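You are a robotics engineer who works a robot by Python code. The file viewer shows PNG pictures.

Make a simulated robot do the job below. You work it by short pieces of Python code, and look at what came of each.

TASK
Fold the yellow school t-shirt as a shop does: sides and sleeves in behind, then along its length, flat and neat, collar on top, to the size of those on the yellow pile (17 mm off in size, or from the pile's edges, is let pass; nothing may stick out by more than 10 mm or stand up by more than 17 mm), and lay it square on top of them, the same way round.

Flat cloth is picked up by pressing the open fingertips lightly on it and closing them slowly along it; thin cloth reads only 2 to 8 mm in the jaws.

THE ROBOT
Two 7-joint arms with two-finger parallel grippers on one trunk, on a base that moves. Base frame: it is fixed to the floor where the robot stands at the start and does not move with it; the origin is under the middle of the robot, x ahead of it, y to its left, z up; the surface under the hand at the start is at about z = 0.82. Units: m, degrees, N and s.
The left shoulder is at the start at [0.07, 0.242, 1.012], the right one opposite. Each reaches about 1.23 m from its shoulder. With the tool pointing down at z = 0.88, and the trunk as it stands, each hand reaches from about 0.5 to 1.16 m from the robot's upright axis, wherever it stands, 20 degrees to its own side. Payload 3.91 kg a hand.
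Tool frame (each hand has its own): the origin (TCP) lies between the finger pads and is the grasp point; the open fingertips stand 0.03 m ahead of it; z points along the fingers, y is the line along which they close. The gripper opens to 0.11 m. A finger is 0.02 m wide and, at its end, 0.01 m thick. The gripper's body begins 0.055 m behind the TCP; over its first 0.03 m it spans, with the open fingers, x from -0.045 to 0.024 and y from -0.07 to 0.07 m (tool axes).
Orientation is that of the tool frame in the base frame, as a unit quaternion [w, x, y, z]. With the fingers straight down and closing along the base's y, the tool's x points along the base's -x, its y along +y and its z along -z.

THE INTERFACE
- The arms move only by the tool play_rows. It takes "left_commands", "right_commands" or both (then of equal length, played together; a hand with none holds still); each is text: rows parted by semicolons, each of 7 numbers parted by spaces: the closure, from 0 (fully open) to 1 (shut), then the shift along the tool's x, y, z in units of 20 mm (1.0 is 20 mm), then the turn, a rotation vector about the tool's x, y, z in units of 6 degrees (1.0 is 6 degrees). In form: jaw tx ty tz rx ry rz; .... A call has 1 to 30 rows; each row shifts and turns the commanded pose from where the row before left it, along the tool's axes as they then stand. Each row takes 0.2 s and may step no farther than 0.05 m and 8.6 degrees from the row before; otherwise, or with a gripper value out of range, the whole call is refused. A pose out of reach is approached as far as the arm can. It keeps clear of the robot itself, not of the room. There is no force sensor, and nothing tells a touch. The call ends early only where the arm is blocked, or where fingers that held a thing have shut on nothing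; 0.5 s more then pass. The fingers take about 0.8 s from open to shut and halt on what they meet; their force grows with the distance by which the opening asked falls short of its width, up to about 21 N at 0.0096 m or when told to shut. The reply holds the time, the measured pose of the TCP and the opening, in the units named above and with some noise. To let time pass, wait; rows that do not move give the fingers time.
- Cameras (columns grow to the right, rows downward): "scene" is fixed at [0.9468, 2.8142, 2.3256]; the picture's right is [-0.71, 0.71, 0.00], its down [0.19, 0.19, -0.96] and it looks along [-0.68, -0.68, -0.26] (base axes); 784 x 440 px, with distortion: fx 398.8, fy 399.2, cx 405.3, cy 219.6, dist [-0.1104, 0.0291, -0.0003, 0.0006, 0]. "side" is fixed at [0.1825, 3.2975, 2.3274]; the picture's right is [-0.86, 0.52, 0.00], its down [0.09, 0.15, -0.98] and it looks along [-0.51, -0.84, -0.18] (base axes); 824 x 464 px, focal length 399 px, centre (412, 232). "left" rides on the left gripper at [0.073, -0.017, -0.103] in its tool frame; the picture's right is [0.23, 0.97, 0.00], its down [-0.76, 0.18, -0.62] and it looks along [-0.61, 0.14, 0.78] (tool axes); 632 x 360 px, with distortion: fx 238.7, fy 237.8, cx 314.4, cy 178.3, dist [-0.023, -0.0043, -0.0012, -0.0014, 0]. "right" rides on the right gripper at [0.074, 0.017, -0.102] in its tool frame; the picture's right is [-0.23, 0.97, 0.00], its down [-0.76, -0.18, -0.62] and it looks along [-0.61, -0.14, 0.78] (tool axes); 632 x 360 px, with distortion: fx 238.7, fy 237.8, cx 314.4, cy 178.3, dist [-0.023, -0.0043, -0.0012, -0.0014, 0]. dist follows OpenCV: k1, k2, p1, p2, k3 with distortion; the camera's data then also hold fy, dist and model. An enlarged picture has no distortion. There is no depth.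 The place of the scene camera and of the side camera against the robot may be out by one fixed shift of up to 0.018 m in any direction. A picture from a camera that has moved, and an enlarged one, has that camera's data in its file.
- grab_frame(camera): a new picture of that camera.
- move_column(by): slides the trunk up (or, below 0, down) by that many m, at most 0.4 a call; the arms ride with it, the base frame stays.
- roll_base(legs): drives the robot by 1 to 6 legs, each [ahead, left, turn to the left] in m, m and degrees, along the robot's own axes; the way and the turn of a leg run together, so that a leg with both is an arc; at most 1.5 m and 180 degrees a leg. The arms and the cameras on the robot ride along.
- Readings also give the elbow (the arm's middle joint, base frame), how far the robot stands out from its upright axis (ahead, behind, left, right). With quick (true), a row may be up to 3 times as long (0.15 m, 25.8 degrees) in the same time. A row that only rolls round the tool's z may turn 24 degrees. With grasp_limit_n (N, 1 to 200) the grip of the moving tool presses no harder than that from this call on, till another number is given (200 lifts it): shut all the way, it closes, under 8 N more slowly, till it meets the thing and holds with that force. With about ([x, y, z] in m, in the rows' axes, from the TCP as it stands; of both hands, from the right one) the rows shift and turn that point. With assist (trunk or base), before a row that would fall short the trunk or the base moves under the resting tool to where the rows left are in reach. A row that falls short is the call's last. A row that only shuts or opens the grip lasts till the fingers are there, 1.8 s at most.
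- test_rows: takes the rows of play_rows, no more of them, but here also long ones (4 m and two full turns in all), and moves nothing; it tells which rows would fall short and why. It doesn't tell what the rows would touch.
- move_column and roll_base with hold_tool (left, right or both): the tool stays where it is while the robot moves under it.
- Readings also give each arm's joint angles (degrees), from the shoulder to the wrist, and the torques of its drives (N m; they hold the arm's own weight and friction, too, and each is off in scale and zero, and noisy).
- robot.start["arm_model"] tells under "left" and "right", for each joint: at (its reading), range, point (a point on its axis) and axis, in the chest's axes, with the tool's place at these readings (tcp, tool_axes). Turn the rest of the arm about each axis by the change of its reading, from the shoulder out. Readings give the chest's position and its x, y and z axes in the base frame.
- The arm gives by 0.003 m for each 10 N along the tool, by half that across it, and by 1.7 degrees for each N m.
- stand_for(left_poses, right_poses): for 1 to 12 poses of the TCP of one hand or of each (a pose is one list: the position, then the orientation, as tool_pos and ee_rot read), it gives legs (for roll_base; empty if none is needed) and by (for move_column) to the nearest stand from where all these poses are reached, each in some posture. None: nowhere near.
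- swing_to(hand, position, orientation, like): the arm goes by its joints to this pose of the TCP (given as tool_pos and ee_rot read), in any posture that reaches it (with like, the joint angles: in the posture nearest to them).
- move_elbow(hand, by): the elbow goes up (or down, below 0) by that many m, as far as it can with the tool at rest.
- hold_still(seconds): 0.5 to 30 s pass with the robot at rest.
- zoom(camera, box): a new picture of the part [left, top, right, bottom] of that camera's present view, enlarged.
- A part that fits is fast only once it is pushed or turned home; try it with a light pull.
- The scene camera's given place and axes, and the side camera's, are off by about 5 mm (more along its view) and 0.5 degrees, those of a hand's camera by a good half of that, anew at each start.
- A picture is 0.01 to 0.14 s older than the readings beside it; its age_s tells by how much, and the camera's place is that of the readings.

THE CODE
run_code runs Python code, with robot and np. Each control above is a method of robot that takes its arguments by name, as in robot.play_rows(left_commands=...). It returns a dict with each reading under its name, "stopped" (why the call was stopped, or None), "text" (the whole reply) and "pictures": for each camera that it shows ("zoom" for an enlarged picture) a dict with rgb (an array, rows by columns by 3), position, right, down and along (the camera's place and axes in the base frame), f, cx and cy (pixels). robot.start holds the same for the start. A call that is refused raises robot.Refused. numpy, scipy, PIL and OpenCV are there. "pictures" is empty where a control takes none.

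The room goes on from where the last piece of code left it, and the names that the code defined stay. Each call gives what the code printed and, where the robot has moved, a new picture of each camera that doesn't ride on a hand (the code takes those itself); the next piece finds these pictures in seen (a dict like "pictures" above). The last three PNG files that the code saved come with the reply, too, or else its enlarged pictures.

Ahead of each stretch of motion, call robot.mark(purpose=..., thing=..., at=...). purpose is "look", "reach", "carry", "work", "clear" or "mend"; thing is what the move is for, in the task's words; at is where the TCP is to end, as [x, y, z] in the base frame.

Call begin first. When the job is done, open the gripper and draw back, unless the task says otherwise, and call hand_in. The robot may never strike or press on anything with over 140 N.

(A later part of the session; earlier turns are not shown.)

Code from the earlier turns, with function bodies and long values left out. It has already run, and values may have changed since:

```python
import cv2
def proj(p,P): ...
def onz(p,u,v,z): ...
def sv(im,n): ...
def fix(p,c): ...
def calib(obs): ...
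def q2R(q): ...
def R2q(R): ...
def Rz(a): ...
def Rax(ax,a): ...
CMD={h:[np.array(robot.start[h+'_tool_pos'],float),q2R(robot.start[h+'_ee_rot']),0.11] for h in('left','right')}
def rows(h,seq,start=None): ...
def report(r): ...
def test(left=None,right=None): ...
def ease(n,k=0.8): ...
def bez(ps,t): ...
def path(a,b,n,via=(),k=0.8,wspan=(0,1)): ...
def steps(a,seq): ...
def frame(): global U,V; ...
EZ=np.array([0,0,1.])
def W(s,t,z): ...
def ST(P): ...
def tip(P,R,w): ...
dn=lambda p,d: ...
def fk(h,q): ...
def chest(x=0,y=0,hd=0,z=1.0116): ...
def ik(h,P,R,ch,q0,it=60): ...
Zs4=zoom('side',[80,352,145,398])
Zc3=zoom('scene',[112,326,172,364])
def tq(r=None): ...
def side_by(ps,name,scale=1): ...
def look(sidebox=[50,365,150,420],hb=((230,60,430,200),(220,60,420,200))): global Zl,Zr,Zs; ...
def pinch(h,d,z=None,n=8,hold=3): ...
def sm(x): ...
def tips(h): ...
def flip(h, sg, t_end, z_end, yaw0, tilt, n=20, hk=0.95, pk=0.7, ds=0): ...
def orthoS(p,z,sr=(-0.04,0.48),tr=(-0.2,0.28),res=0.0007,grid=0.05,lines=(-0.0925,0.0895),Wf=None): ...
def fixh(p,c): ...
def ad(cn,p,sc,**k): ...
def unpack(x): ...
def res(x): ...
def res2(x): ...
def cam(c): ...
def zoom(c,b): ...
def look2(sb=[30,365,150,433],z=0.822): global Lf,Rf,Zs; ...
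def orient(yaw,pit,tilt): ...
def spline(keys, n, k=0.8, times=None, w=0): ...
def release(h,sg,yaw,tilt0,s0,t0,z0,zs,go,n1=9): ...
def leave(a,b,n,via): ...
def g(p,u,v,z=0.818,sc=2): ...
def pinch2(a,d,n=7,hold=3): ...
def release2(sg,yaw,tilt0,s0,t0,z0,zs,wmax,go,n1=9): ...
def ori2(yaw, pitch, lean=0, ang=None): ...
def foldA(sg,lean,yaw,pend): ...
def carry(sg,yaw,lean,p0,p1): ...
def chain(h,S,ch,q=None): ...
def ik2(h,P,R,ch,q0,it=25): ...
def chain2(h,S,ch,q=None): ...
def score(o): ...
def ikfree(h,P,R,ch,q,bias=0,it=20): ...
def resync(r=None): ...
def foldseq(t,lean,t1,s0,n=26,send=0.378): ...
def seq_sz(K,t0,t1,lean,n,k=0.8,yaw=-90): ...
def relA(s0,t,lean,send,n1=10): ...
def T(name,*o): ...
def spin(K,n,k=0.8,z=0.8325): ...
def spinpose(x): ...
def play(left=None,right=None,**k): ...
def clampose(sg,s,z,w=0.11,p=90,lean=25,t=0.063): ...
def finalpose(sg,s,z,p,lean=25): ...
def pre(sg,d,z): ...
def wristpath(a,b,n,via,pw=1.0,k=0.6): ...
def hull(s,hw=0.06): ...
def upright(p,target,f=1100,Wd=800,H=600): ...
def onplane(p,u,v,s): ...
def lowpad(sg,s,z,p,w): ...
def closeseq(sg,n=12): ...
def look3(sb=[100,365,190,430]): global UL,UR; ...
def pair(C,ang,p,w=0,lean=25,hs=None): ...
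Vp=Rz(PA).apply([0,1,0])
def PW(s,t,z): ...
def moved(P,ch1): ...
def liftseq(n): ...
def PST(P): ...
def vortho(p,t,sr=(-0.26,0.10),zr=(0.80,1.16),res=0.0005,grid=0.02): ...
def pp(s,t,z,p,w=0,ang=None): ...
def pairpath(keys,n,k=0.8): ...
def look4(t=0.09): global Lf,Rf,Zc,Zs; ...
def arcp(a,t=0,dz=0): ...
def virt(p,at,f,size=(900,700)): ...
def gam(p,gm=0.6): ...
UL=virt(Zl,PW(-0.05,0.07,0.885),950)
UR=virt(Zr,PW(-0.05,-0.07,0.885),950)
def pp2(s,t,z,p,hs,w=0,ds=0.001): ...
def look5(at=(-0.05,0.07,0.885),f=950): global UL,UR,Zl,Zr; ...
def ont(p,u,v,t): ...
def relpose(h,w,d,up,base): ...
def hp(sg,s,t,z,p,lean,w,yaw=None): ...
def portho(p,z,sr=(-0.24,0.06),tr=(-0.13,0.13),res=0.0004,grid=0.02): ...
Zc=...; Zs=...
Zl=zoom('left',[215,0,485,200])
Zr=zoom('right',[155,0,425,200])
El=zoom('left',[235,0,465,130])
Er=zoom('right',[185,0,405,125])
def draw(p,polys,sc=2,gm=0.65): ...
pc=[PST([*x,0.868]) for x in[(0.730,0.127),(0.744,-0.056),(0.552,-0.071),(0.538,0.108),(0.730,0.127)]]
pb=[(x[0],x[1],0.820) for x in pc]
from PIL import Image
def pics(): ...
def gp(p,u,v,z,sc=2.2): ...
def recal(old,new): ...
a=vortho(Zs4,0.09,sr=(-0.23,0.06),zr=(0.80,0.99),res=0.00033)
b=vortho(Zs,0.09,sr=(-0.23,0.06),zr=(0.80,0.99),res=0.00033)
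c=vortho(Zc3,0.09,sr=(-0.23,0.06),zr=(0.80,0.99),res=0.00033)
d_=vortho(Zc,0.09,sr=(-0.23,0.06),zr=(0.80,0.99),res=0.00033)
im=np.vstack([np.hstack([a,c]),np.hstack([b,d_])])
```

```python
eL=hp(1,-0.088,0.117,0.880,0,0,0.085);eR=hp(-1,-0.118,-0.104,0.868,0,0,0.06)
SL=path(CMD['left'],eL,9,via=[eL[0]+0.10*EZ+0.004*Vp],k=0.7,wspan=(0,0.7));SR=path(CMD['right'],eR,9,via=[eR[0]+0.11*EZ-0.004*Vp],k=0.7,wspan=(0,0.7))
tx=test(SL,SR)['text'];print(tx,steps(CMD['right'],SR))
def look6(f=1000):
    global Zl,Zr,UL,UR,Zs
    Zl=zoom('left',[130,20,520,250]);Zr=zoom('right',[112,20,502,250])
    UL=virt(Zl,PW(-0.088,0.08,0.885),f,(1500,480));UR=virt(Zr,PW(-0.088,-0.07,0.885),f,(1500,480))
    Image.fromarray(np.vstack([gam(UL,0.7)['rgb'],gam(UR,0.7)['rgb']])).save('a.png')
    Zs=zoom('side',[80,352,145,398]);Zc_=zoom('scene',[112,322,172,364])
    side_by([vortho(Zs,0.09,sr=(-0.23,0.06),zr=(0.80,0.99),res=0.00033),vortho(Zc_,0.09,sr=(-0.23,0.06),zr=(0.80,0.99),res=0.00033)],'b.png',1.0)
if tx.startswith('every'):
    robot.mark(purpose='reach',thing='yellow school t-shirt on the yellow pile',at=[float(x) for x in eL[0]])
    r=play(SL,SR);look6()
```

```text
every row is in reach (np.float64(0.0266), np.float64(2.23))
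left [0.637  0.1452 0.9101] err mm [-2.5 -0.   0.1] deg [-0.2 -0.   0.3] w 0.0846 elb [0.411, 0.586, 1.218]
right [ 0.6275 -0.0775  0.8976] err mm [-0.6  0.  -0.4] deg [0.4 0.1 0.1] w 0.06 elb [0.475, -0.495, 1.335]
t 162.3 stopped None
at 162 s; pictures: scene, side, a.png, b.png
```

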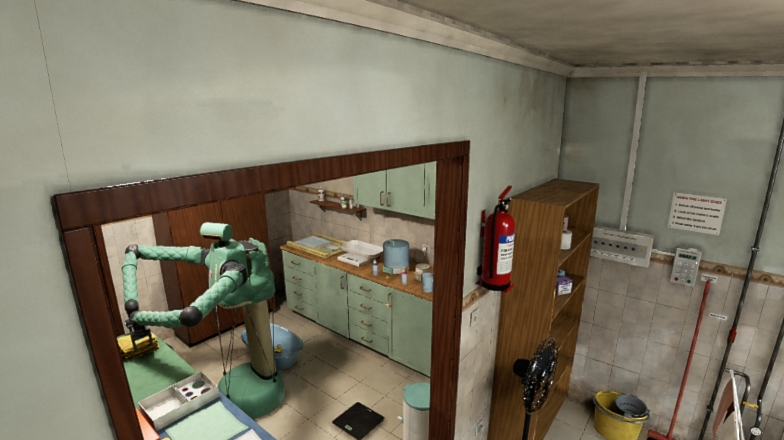

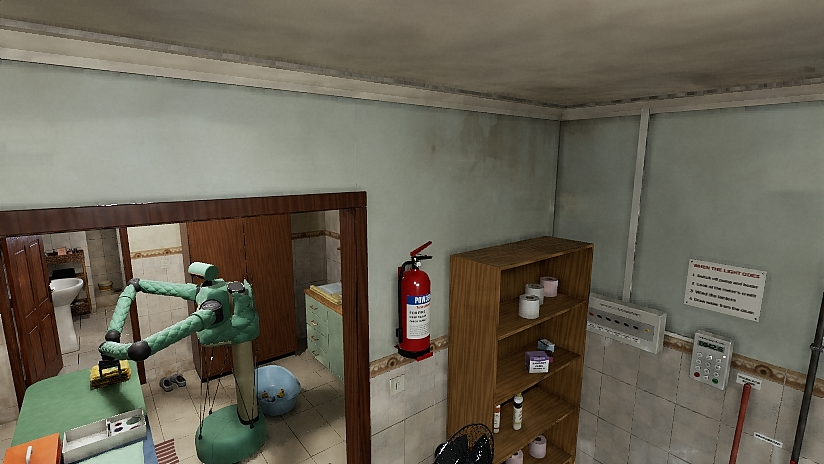

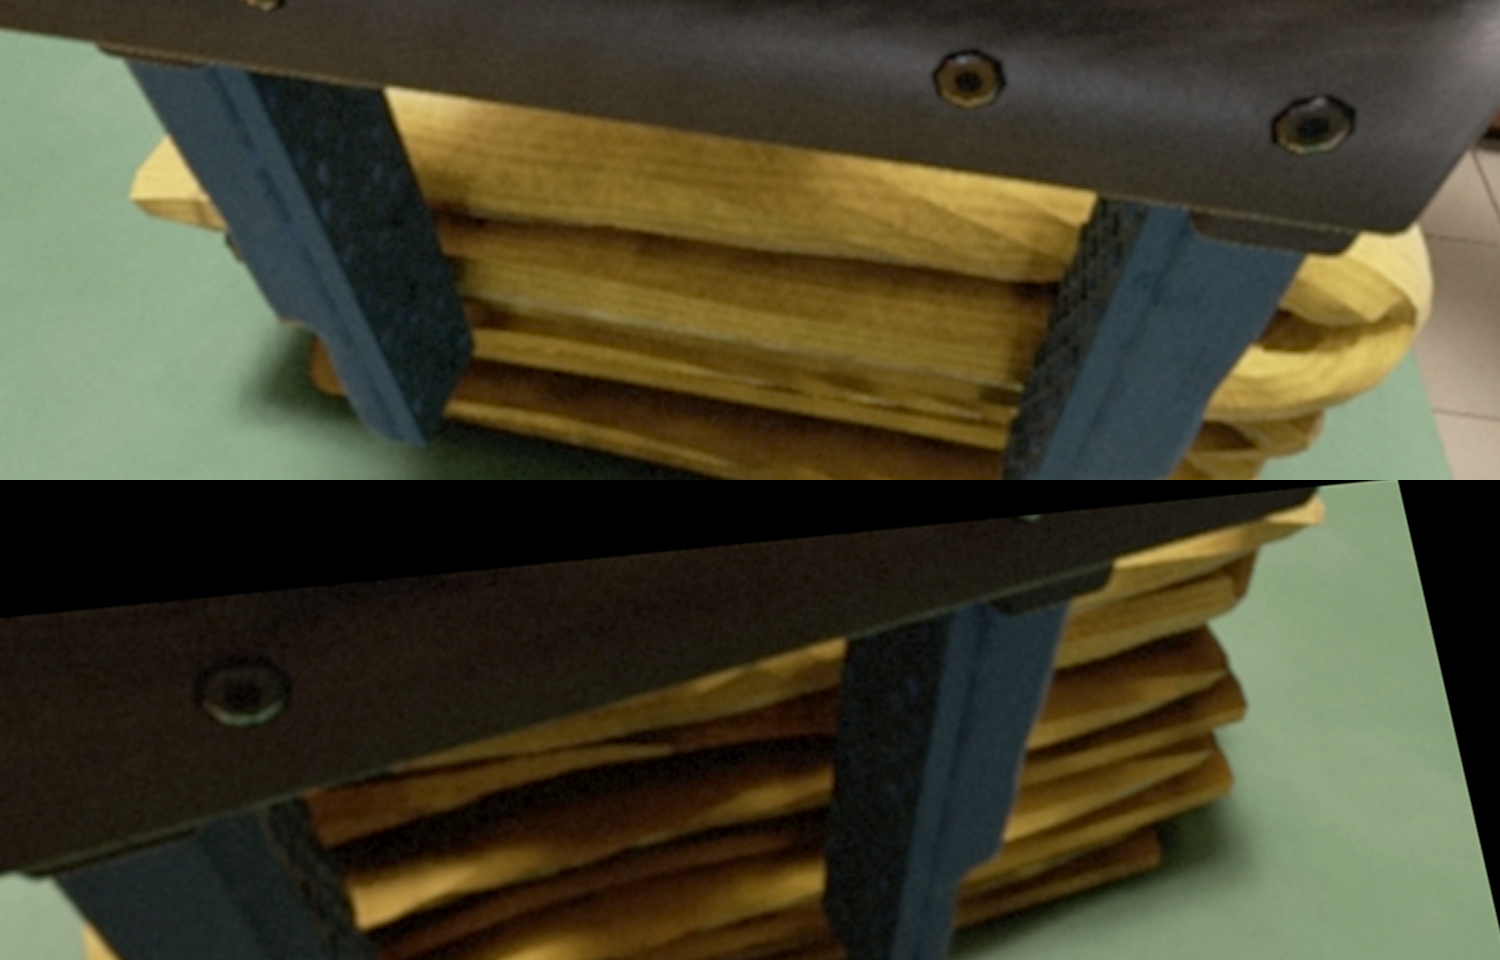

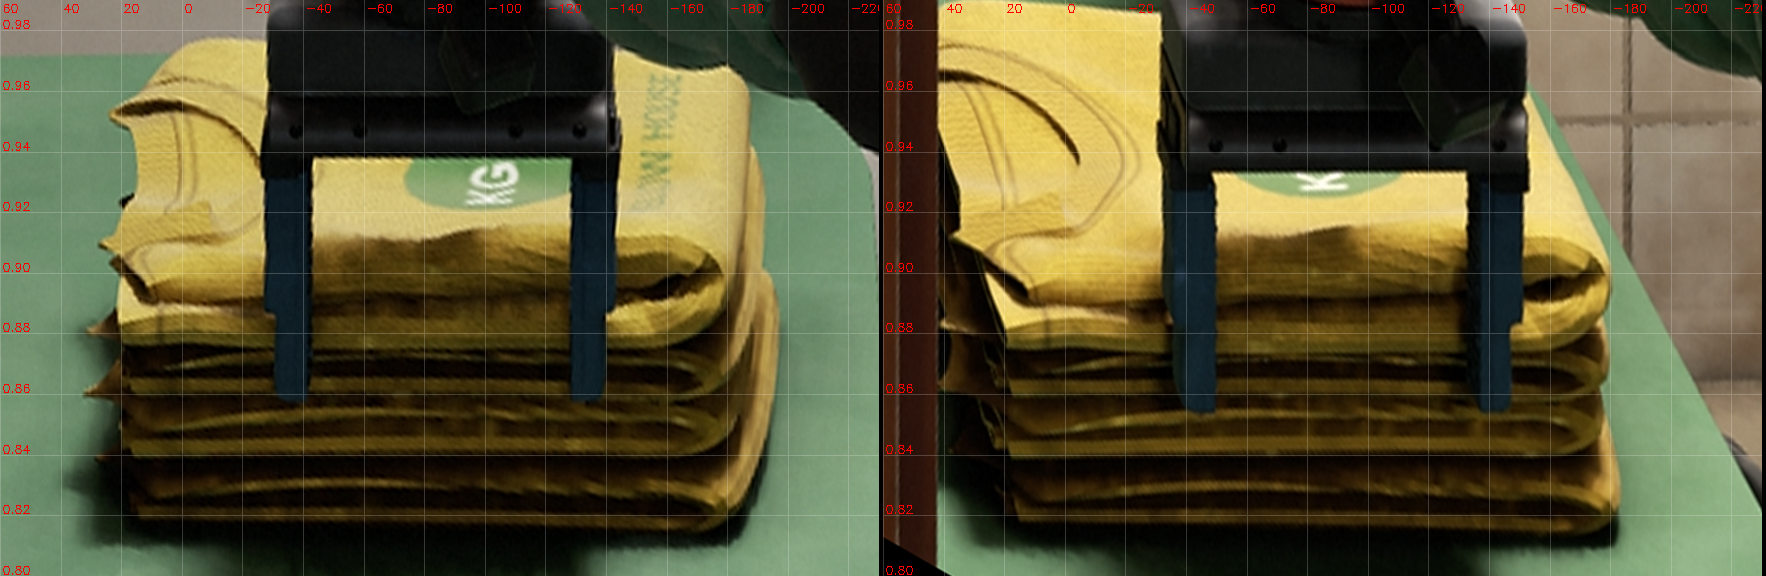

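```python
def strip(p,s0,side,ref,half=0.035,res=0.00015,zr=(0.81,0.94)):
    im=vortho(p,ref,sr=(s0-half,s0+half),zr=zr,res=res,grid=0.01);return (255*(im/255.)**0.6).astype(np.uint8)
Zl2=zoom('left',[240,60,400,220]);Zr2=zoom('right',[240,60,400,220])
print(PST(Zl2['position']),PST(Zr2['position']),PST(El['position']),PST(Er['position']))
Image.fromarray(np.hstack([strip(Zl2,-0.09,1,0.09),strip(El,-0.09,1,0.09),strip(Zr2,-0.118,1,-0.085),strip(Er,-0.118,1,-0.085)])).save('a.png')
```

```text
[-0.11281595  0.18967566  1.01036597] [-0.13457499 -0.17621166  0.99570344] [-0.09913977  0.18367269  1.14460176] [-0.09227696 -0.18219038  1.14094282]
at 162 s; pictures: a.png
```

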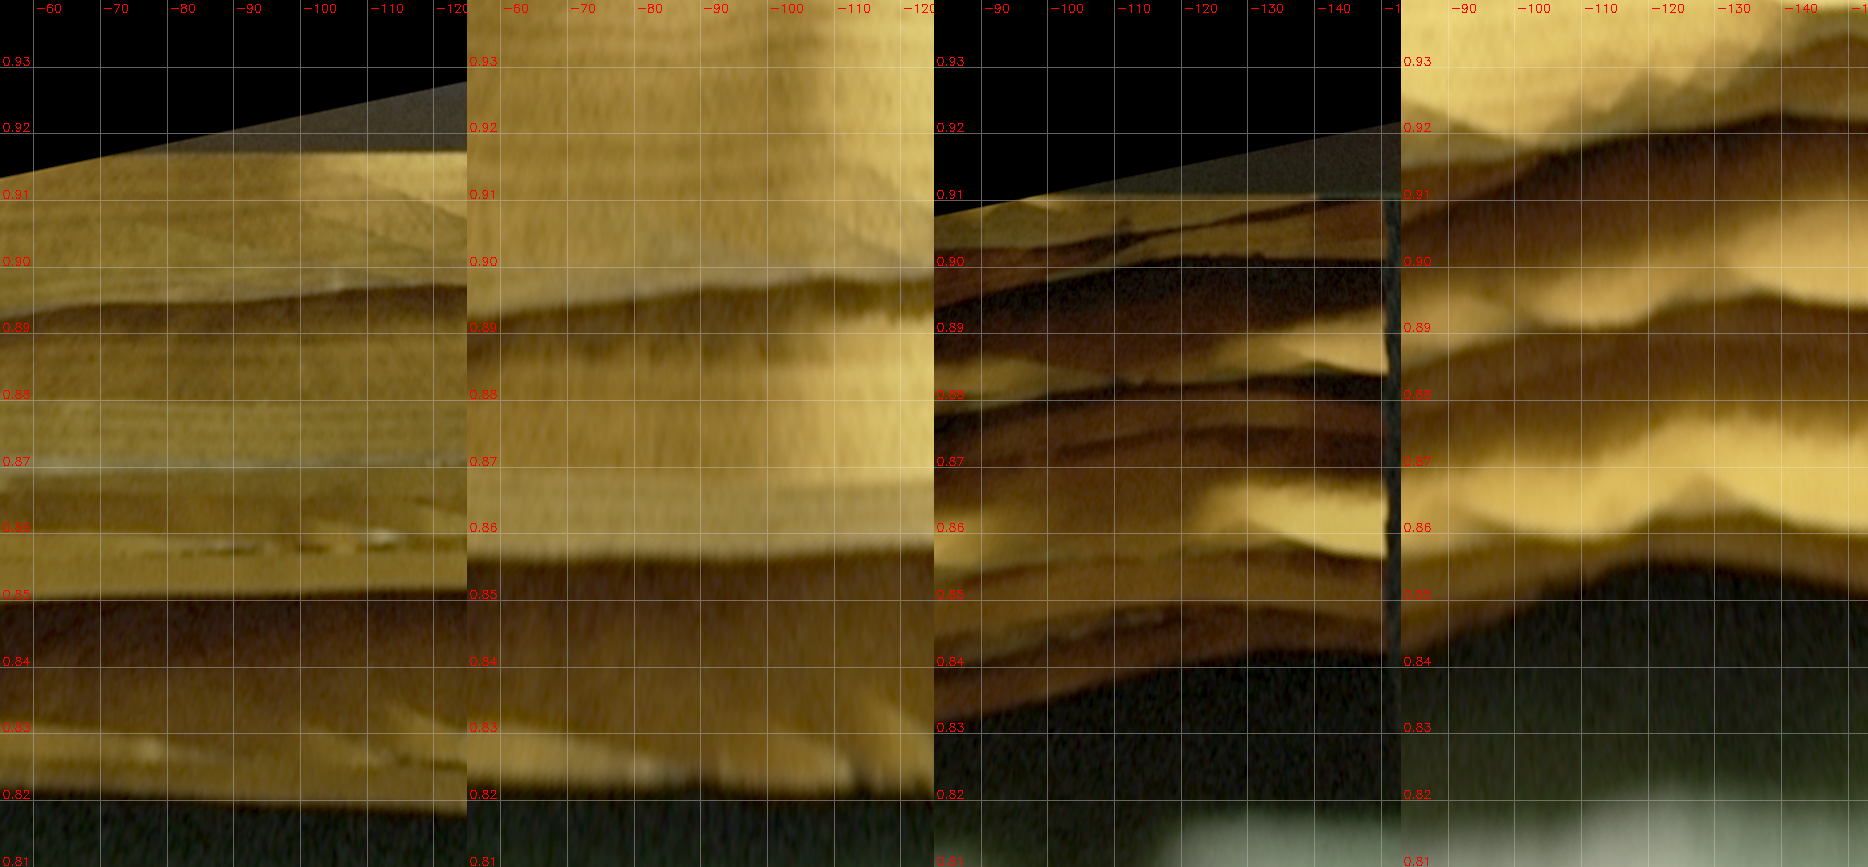

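```python
eL=hp(1,-0.088,0.0985,0.879,0,0,0.085);eR=hp(-1,-0.118,-0.0935,0.868,0,0,0.06)
SL=path(CMD['left'],eL,7,k=0.6);SR=path(CMD['right'],eR,3,k=0.6)
robot.mark(purpose='work',thing='yellow school t-shirt on the yellow pile',at=[float(x) for x in eL[0]])
r=play(SL,SR);look6()
Zl2=zoom('left',[240,60,400,220]);Zr2=zoom('right',[240,60,400,220])
Image.fromarray(np.hstack([strip(Zl2,-0.09,1,0.09,0.05),strip(Zr2,-0.118,1,-0.085,0.05)])).save('c.png')
```

```text
left [0.6386 0.1284 0.9109] err mm [-2.5  1.6  1.9] deg [ 0.2 -0.2  0.4] w 0.0846 elb [0.422, 0.572, 1.217]
right [ 0.6274 -0.0673  0.898 ] err mm [ 0.2 -0.3  0. ] deg [ 0.1 -0.1 -0.2] w 0.06 elb [0.48, -0.484, 1.339]
t 164.0 stopped None
at 165 s; pictures: scene, side, a.png, b.png, c.png
```

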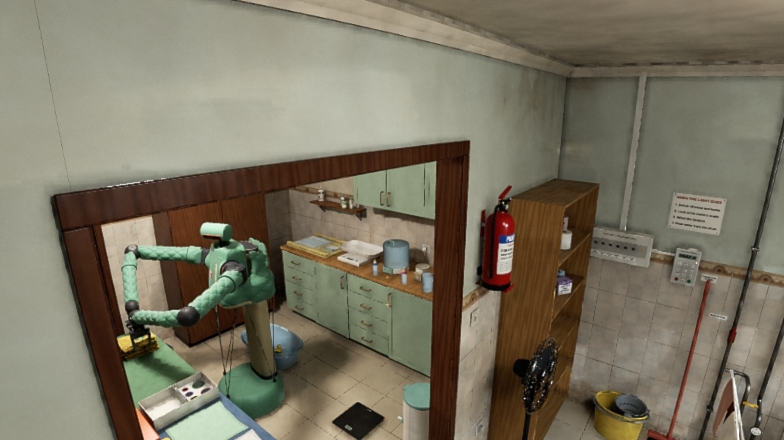

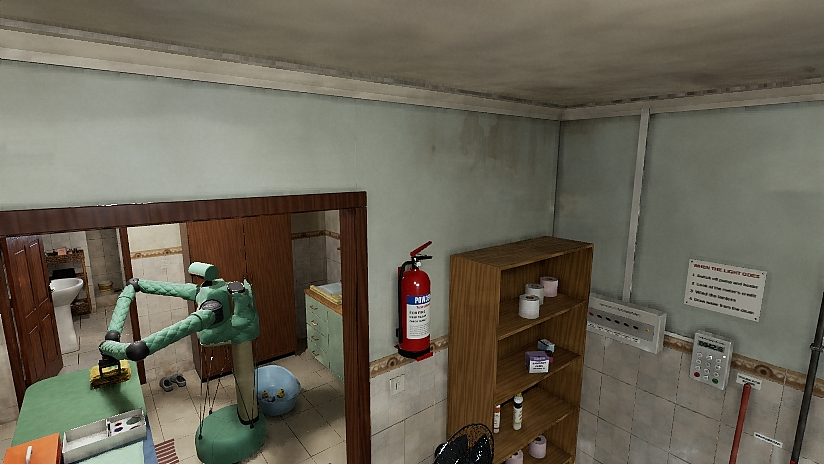

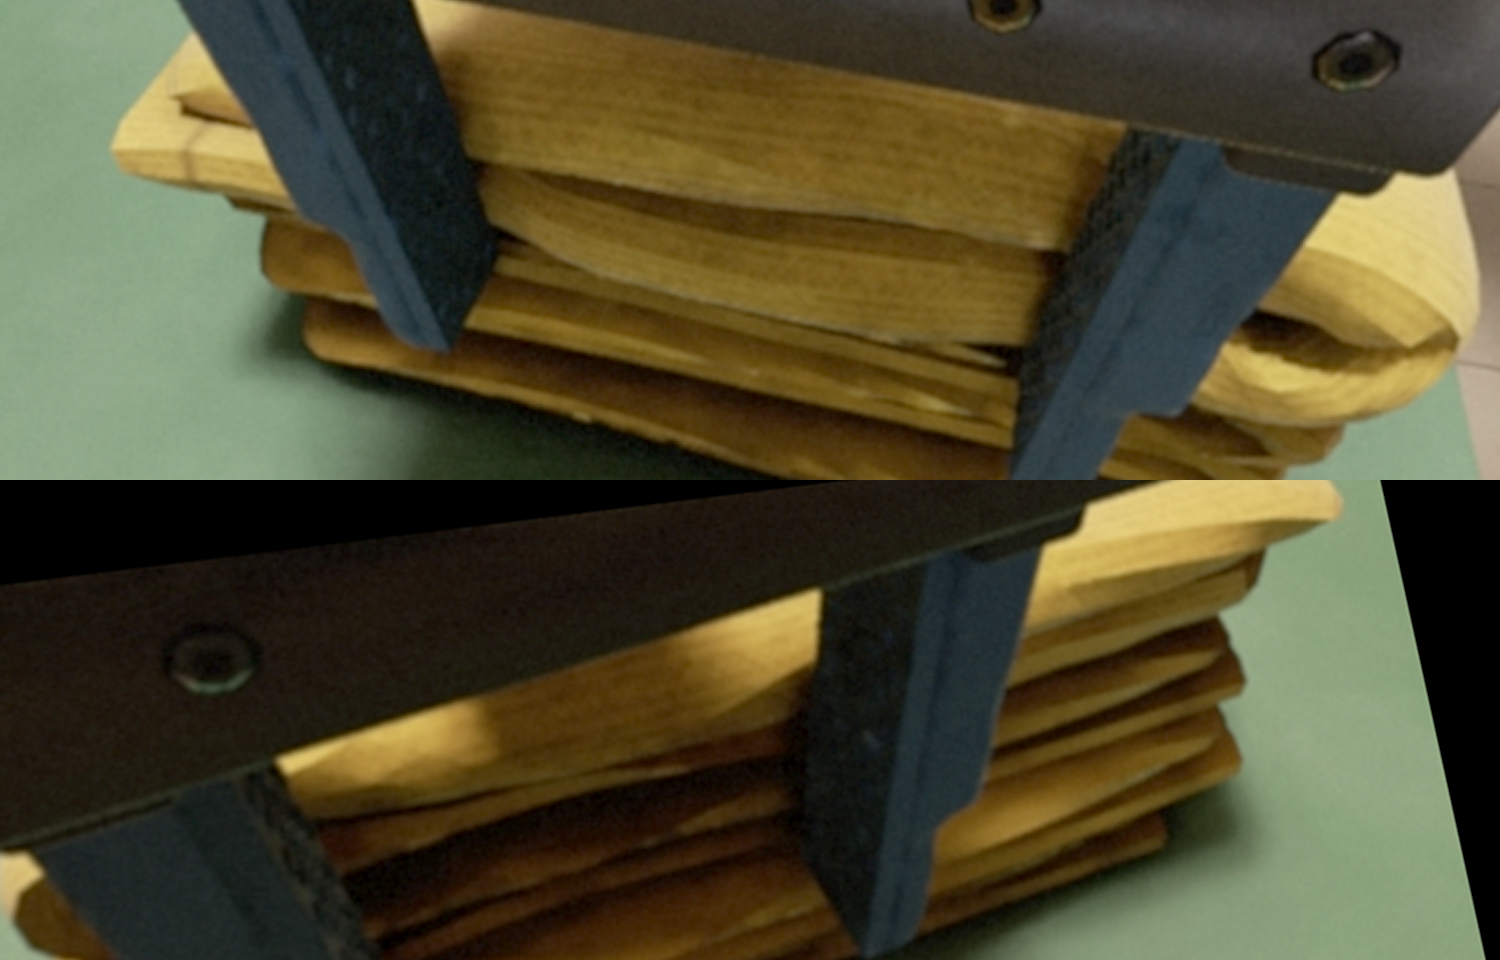

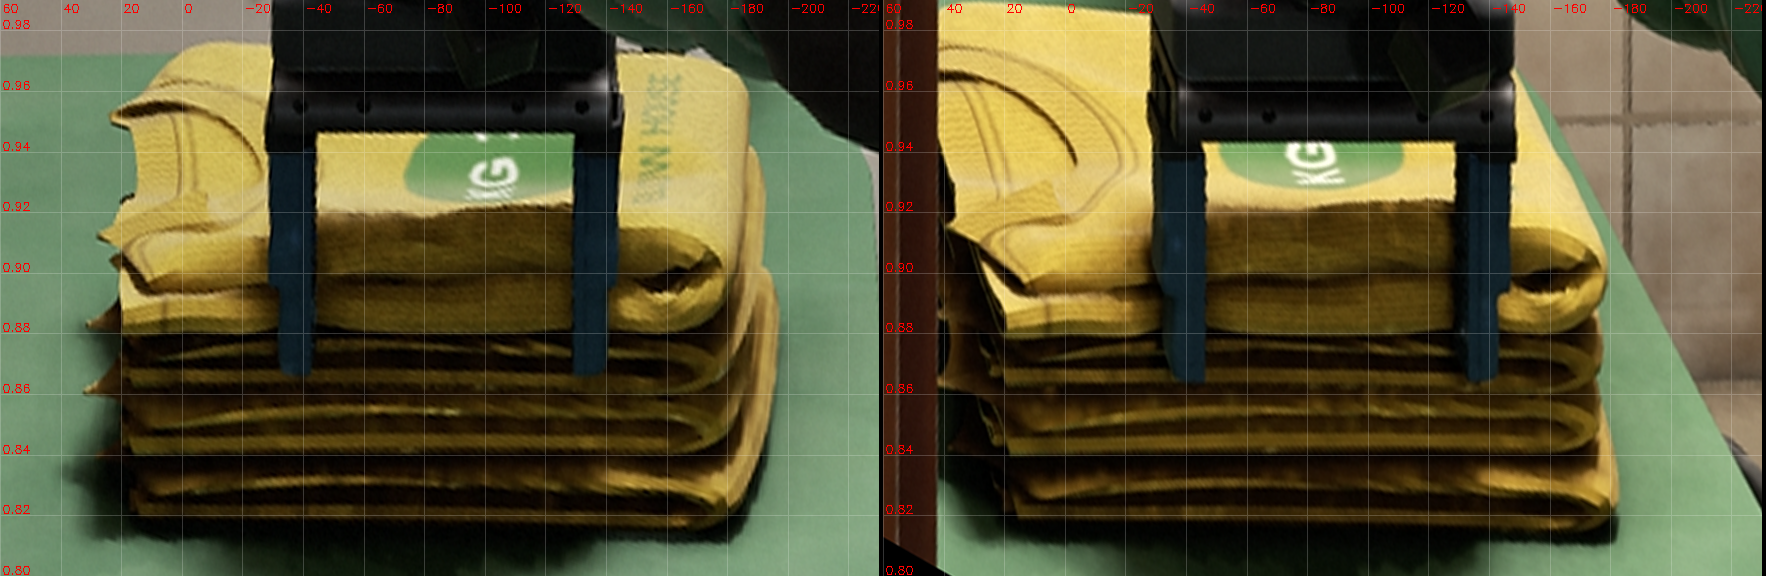

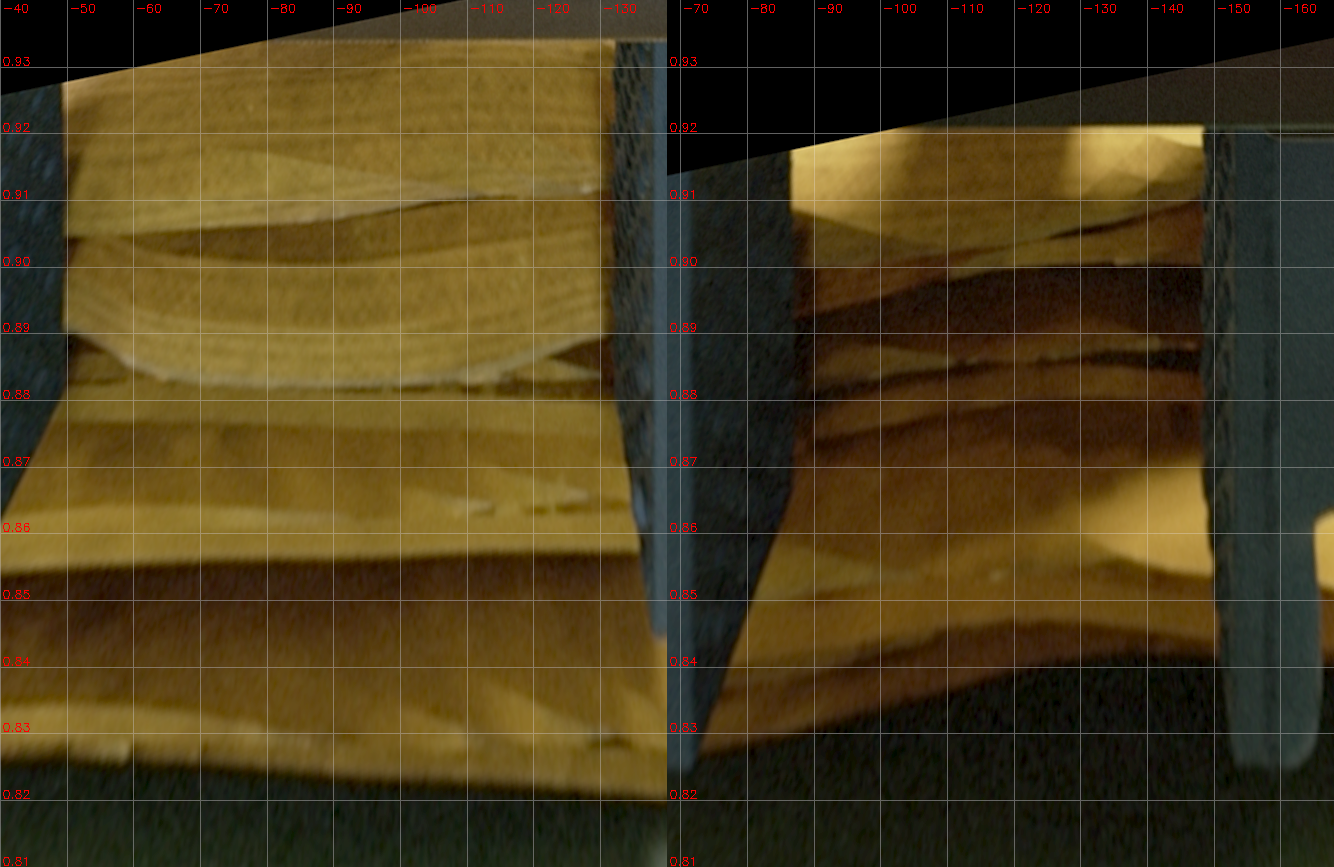

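```python
eL=hp(1,-0.098,0.076,0.950,0,8,0.055);eR=hp(-1,-0.10,-0.066,0.950,0,8,0.10)
def outup(h,e,sg):
    a=CMD[h];o1=(a[0]+sg*0.004*Vp,a[1],a[2]);o2=(a[0]+sg*0.010*Vp+0.002*EZ,a[1],a[2])
    return [o1,o2]+path(o2,e,7,via=[o2[0]+sg*0.012*Vp+0.075*EZ],k=0.5,wspan=(0.2,1))
SL=outup('left',eL,1);SR=outup('right',eR,-1)
print(test(SL,SR)['text'],np.round([PST(x[0]+x[1].apply([0,0,0.03])) for x in SL],3))
robot.mark(purpose='reach',thing='yellow school t-shirt on the yellow pile',at=[float(x) for x in eL[0]])
r=play(SL,SR);look6(900)
```

```text
every row is in reach [[-0.088  0.103  0.879]
 [-0.088  0.108  0.881]
 [-0.088  0.11   0.895]
 [-0.089  0.11   0.912]
 [-0.09   0.108  0.929]
 [-0.091  0.102  0.941]
 [-0.094  0.093  0.948]
 [-0.096  0.084  0.95 ]
 [-0.098  0.076  0.95 ]]
left [0.6303 0.1079 0.98  ] err mm [-2.3  0.2  0.3] deg [-0.1  0.4  0.3] w 0.0549 elb [0.41, 0.588, 1.234]
right [ 0.6428 -0.0416  0.9788] err mm [-0.4  0.7 -0.9] deg [0.  0.1 0. ] w 0.0998 elb [0.465, -0.502, 1.36]
t 167.0 stopped None
at 167 s; pictures: scene, side, a.png, b.png
```

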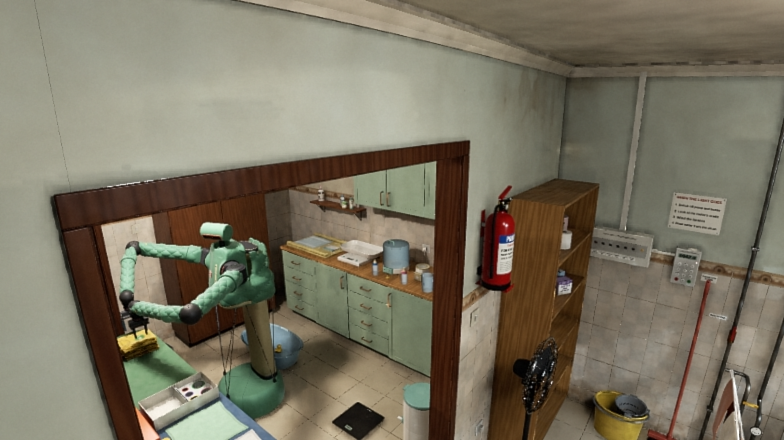

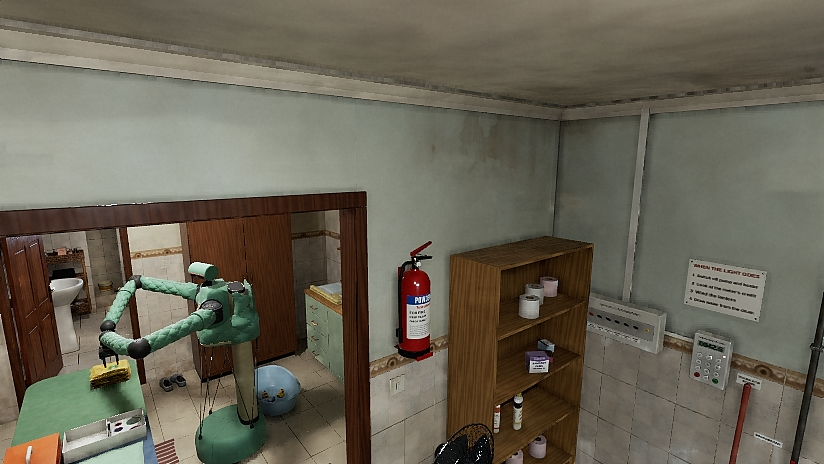

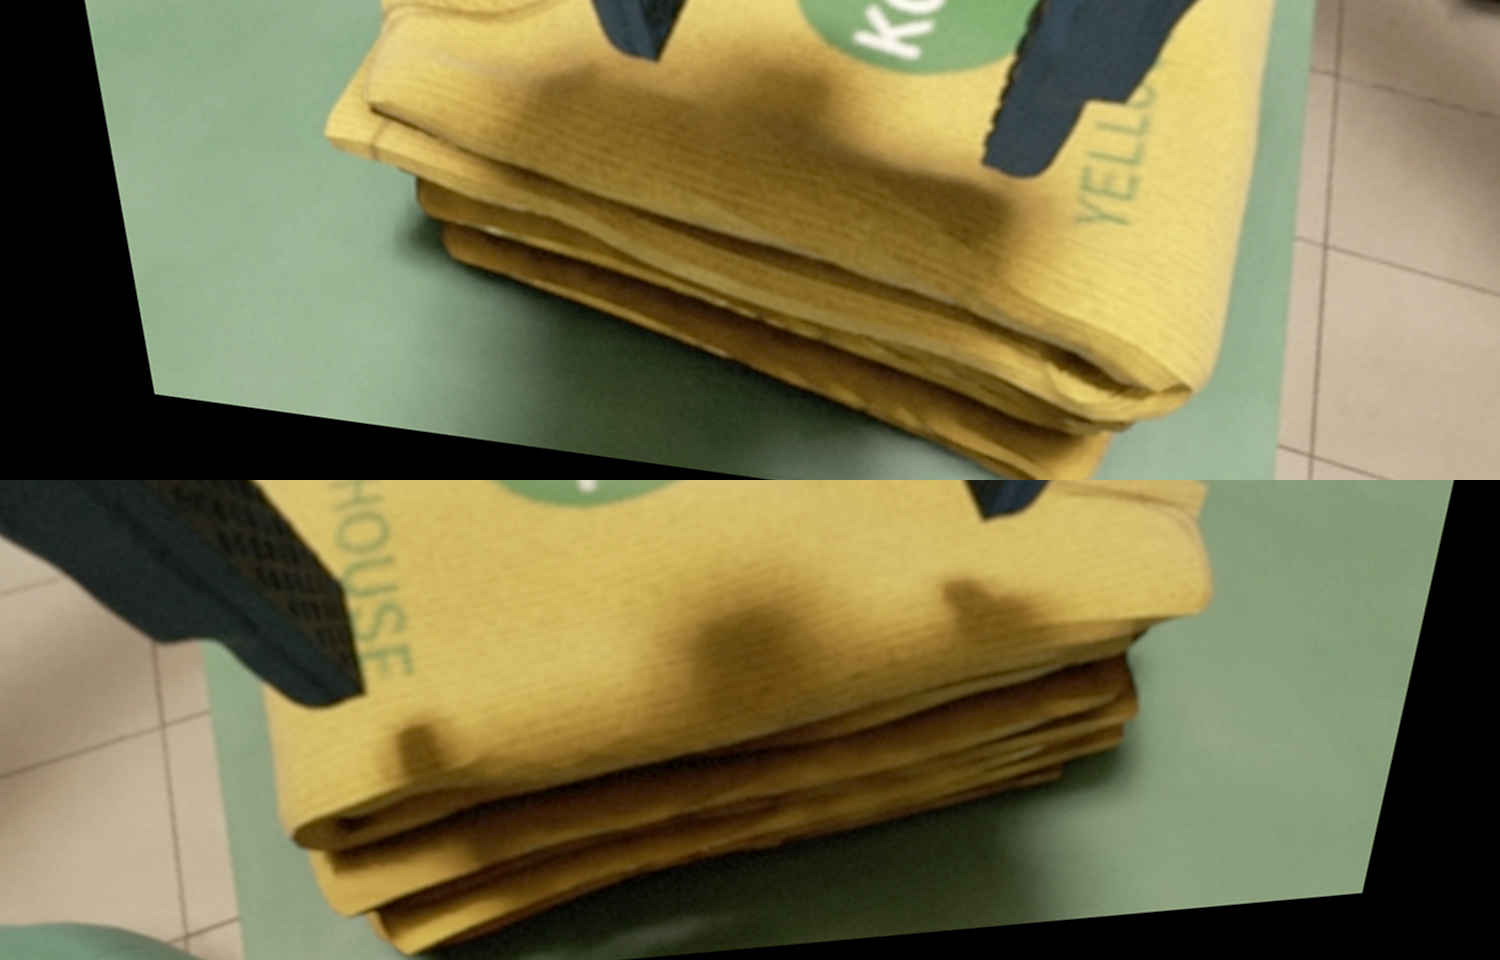

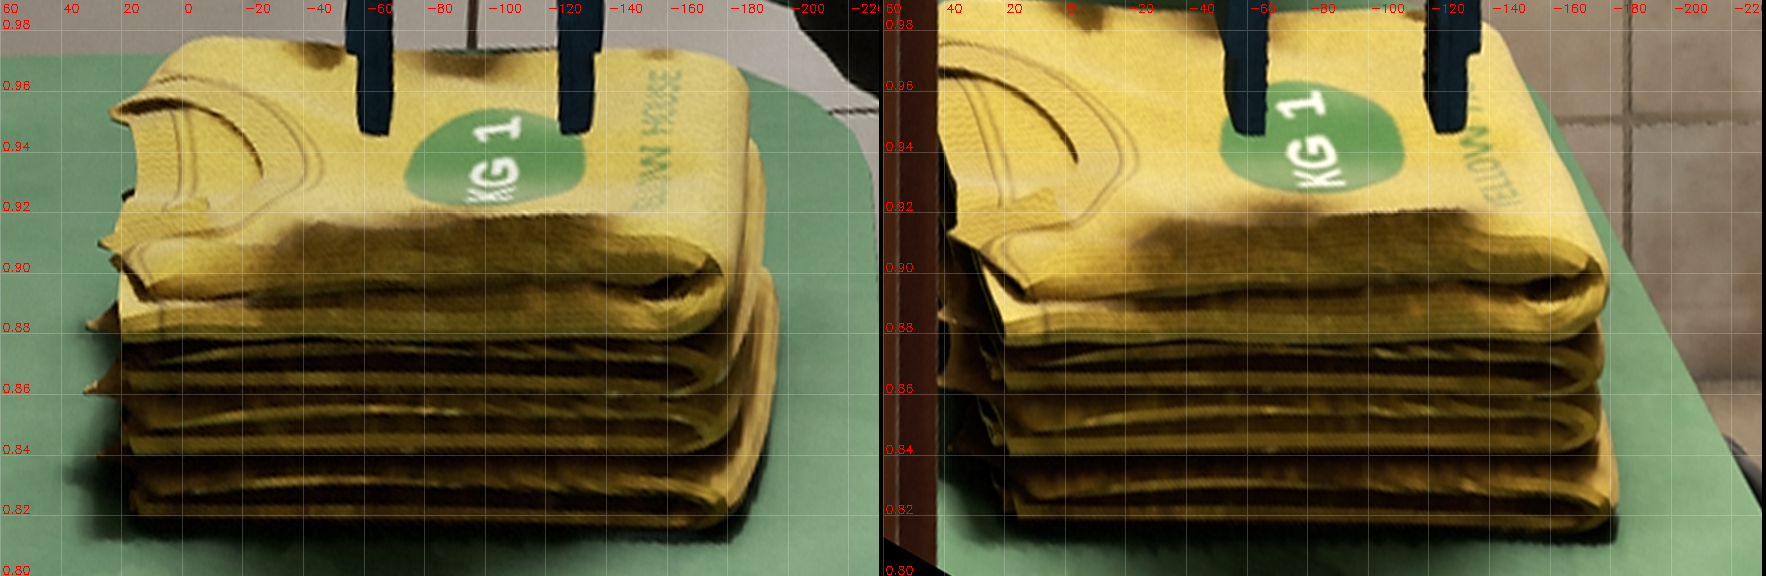

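```python
eL=hp(1,-0.098,0.076,0.892,0,3,0.055);eR=hp(-1,-0.10,-0.060,0.892,0,3,0.10)
SL=path(CMD['left'],eL,7,via=[eL[0]+0.02*EZ,eL[0]+0.01*EZ],k=0.7);SR=path(CMD['right'],eR,7,via=[eR[0]+0.02*EZ,eR[0]+0.01*EZ],k=0.7)
robot.mark(purpose='work',thing='yellow school t-shirt on the yellow pile',at=[float(x) for x in eL[0]])
r=play(SL,SR);look6(900);print(r['left_joint torques'],r['right_joint torques'])
```

```text
left [0.6307 0.1057 0.9244] err mm [-2.2  0.6  2.4] deg [-0.5  0.   0.2] w 0.0548 elb [0.424, 0.569, 1.217]
right [ 0.6423 -0.0331  0.9226] err mm [-0.2  0.6  0.6] deg [0.4 0.1 0.1] w 0.0998 elb [0.487, -0.47, 1.34]
t 168.8 stopped None
[41.47, 1.14, 12.23, 2.23, 0.55, -0.08, -0.15] [44.22, 0.62, 13.59, -0.6, -0.14, -0.22, 0.27]
at 169 s; pictures: scene, side, a.png, b.png
```

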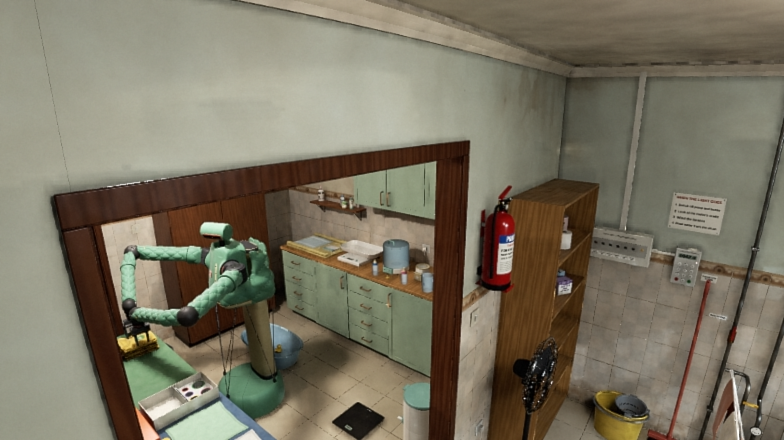

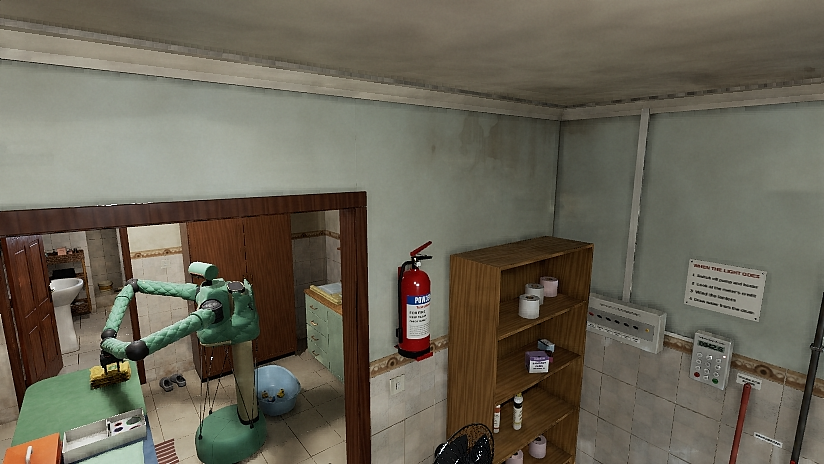

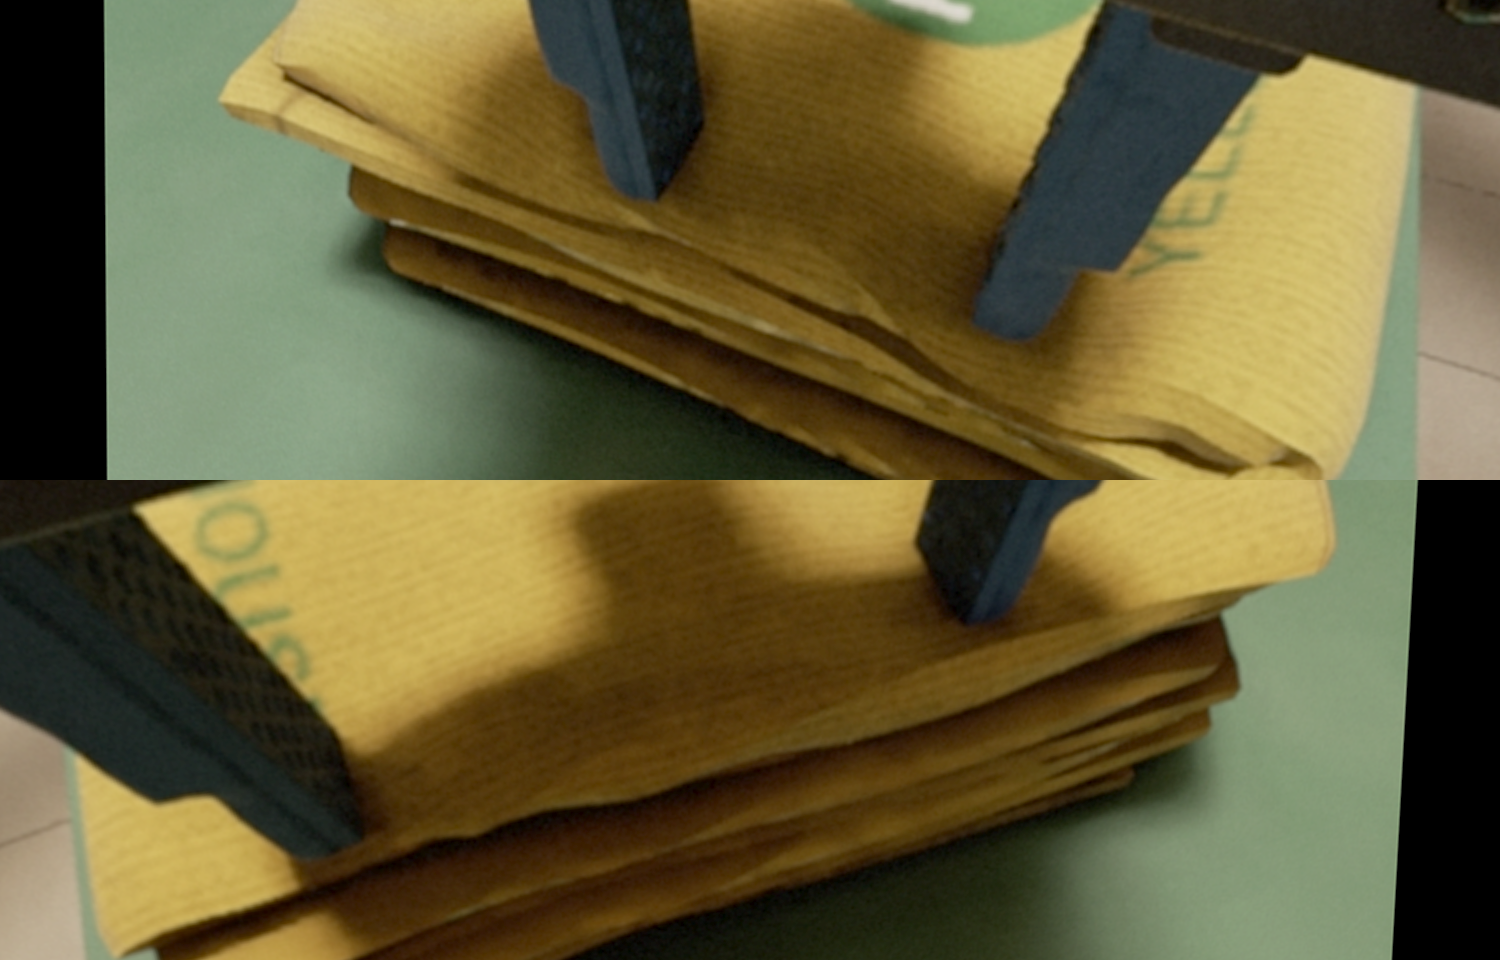

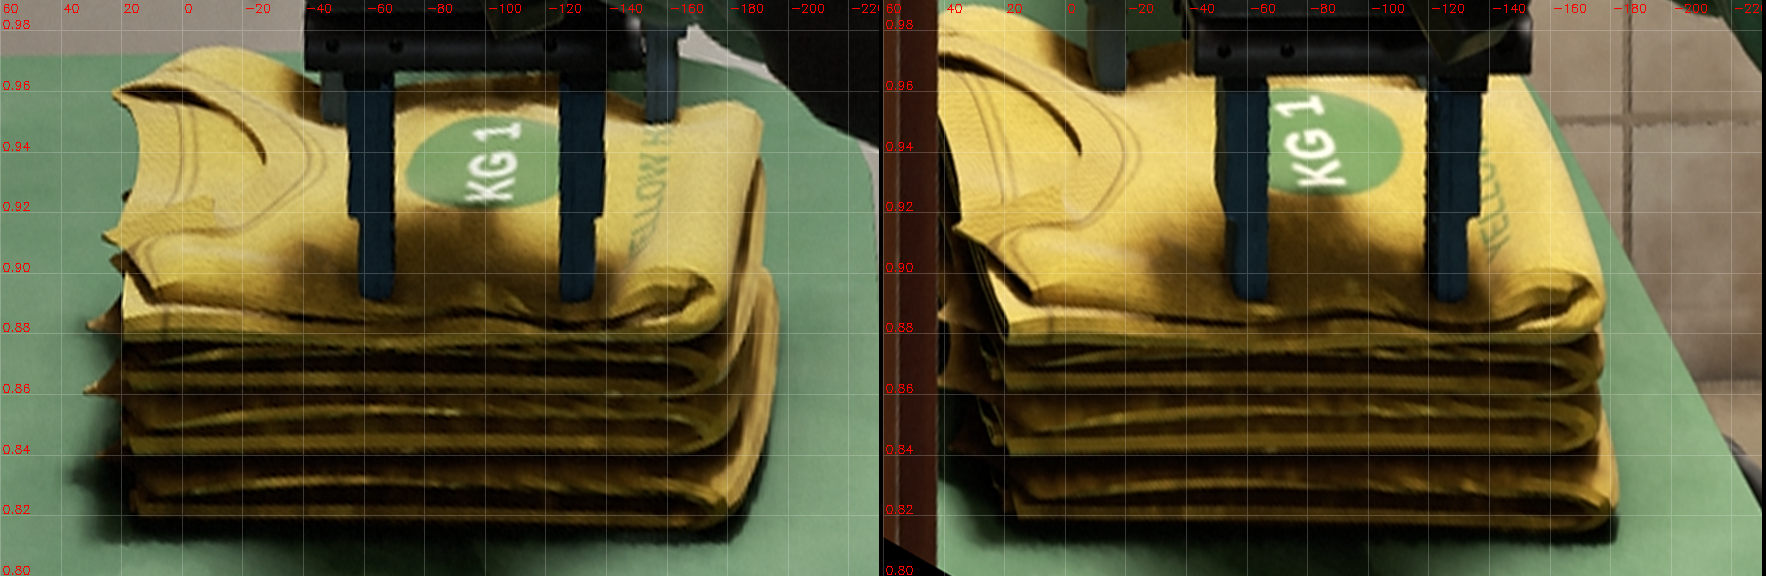

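```python
eL=hp(1,-0.098,0.076,0.945,0,3,0.055);eR=hp(-1,-0.10,-0.060,0.945,0,3,0.10)
SL=path(CMD['left'],eL,7,k=0.8);SR=path(CMD['right'],eR,7,k=0.8)
r=play(SL,SR);look6(900)
```

```text
left [0.6301 0.1059 0.9755] err mm [-2.8  0.8  0.5] deg [-0.5  0.2  0.2] w 0.0549 elb [0.421, 0.574, 1.242]
right [ 0.6428 -0.0334  0.9747] err mm [ 0.3  0.3 -0.3] deg [0.2 0.  0.1] w 0.0998 elb [0.476, -0.479, 1.367]
t 170.6 stopped None
at 171 s; pictures: scene, side, a.png, b.png
```

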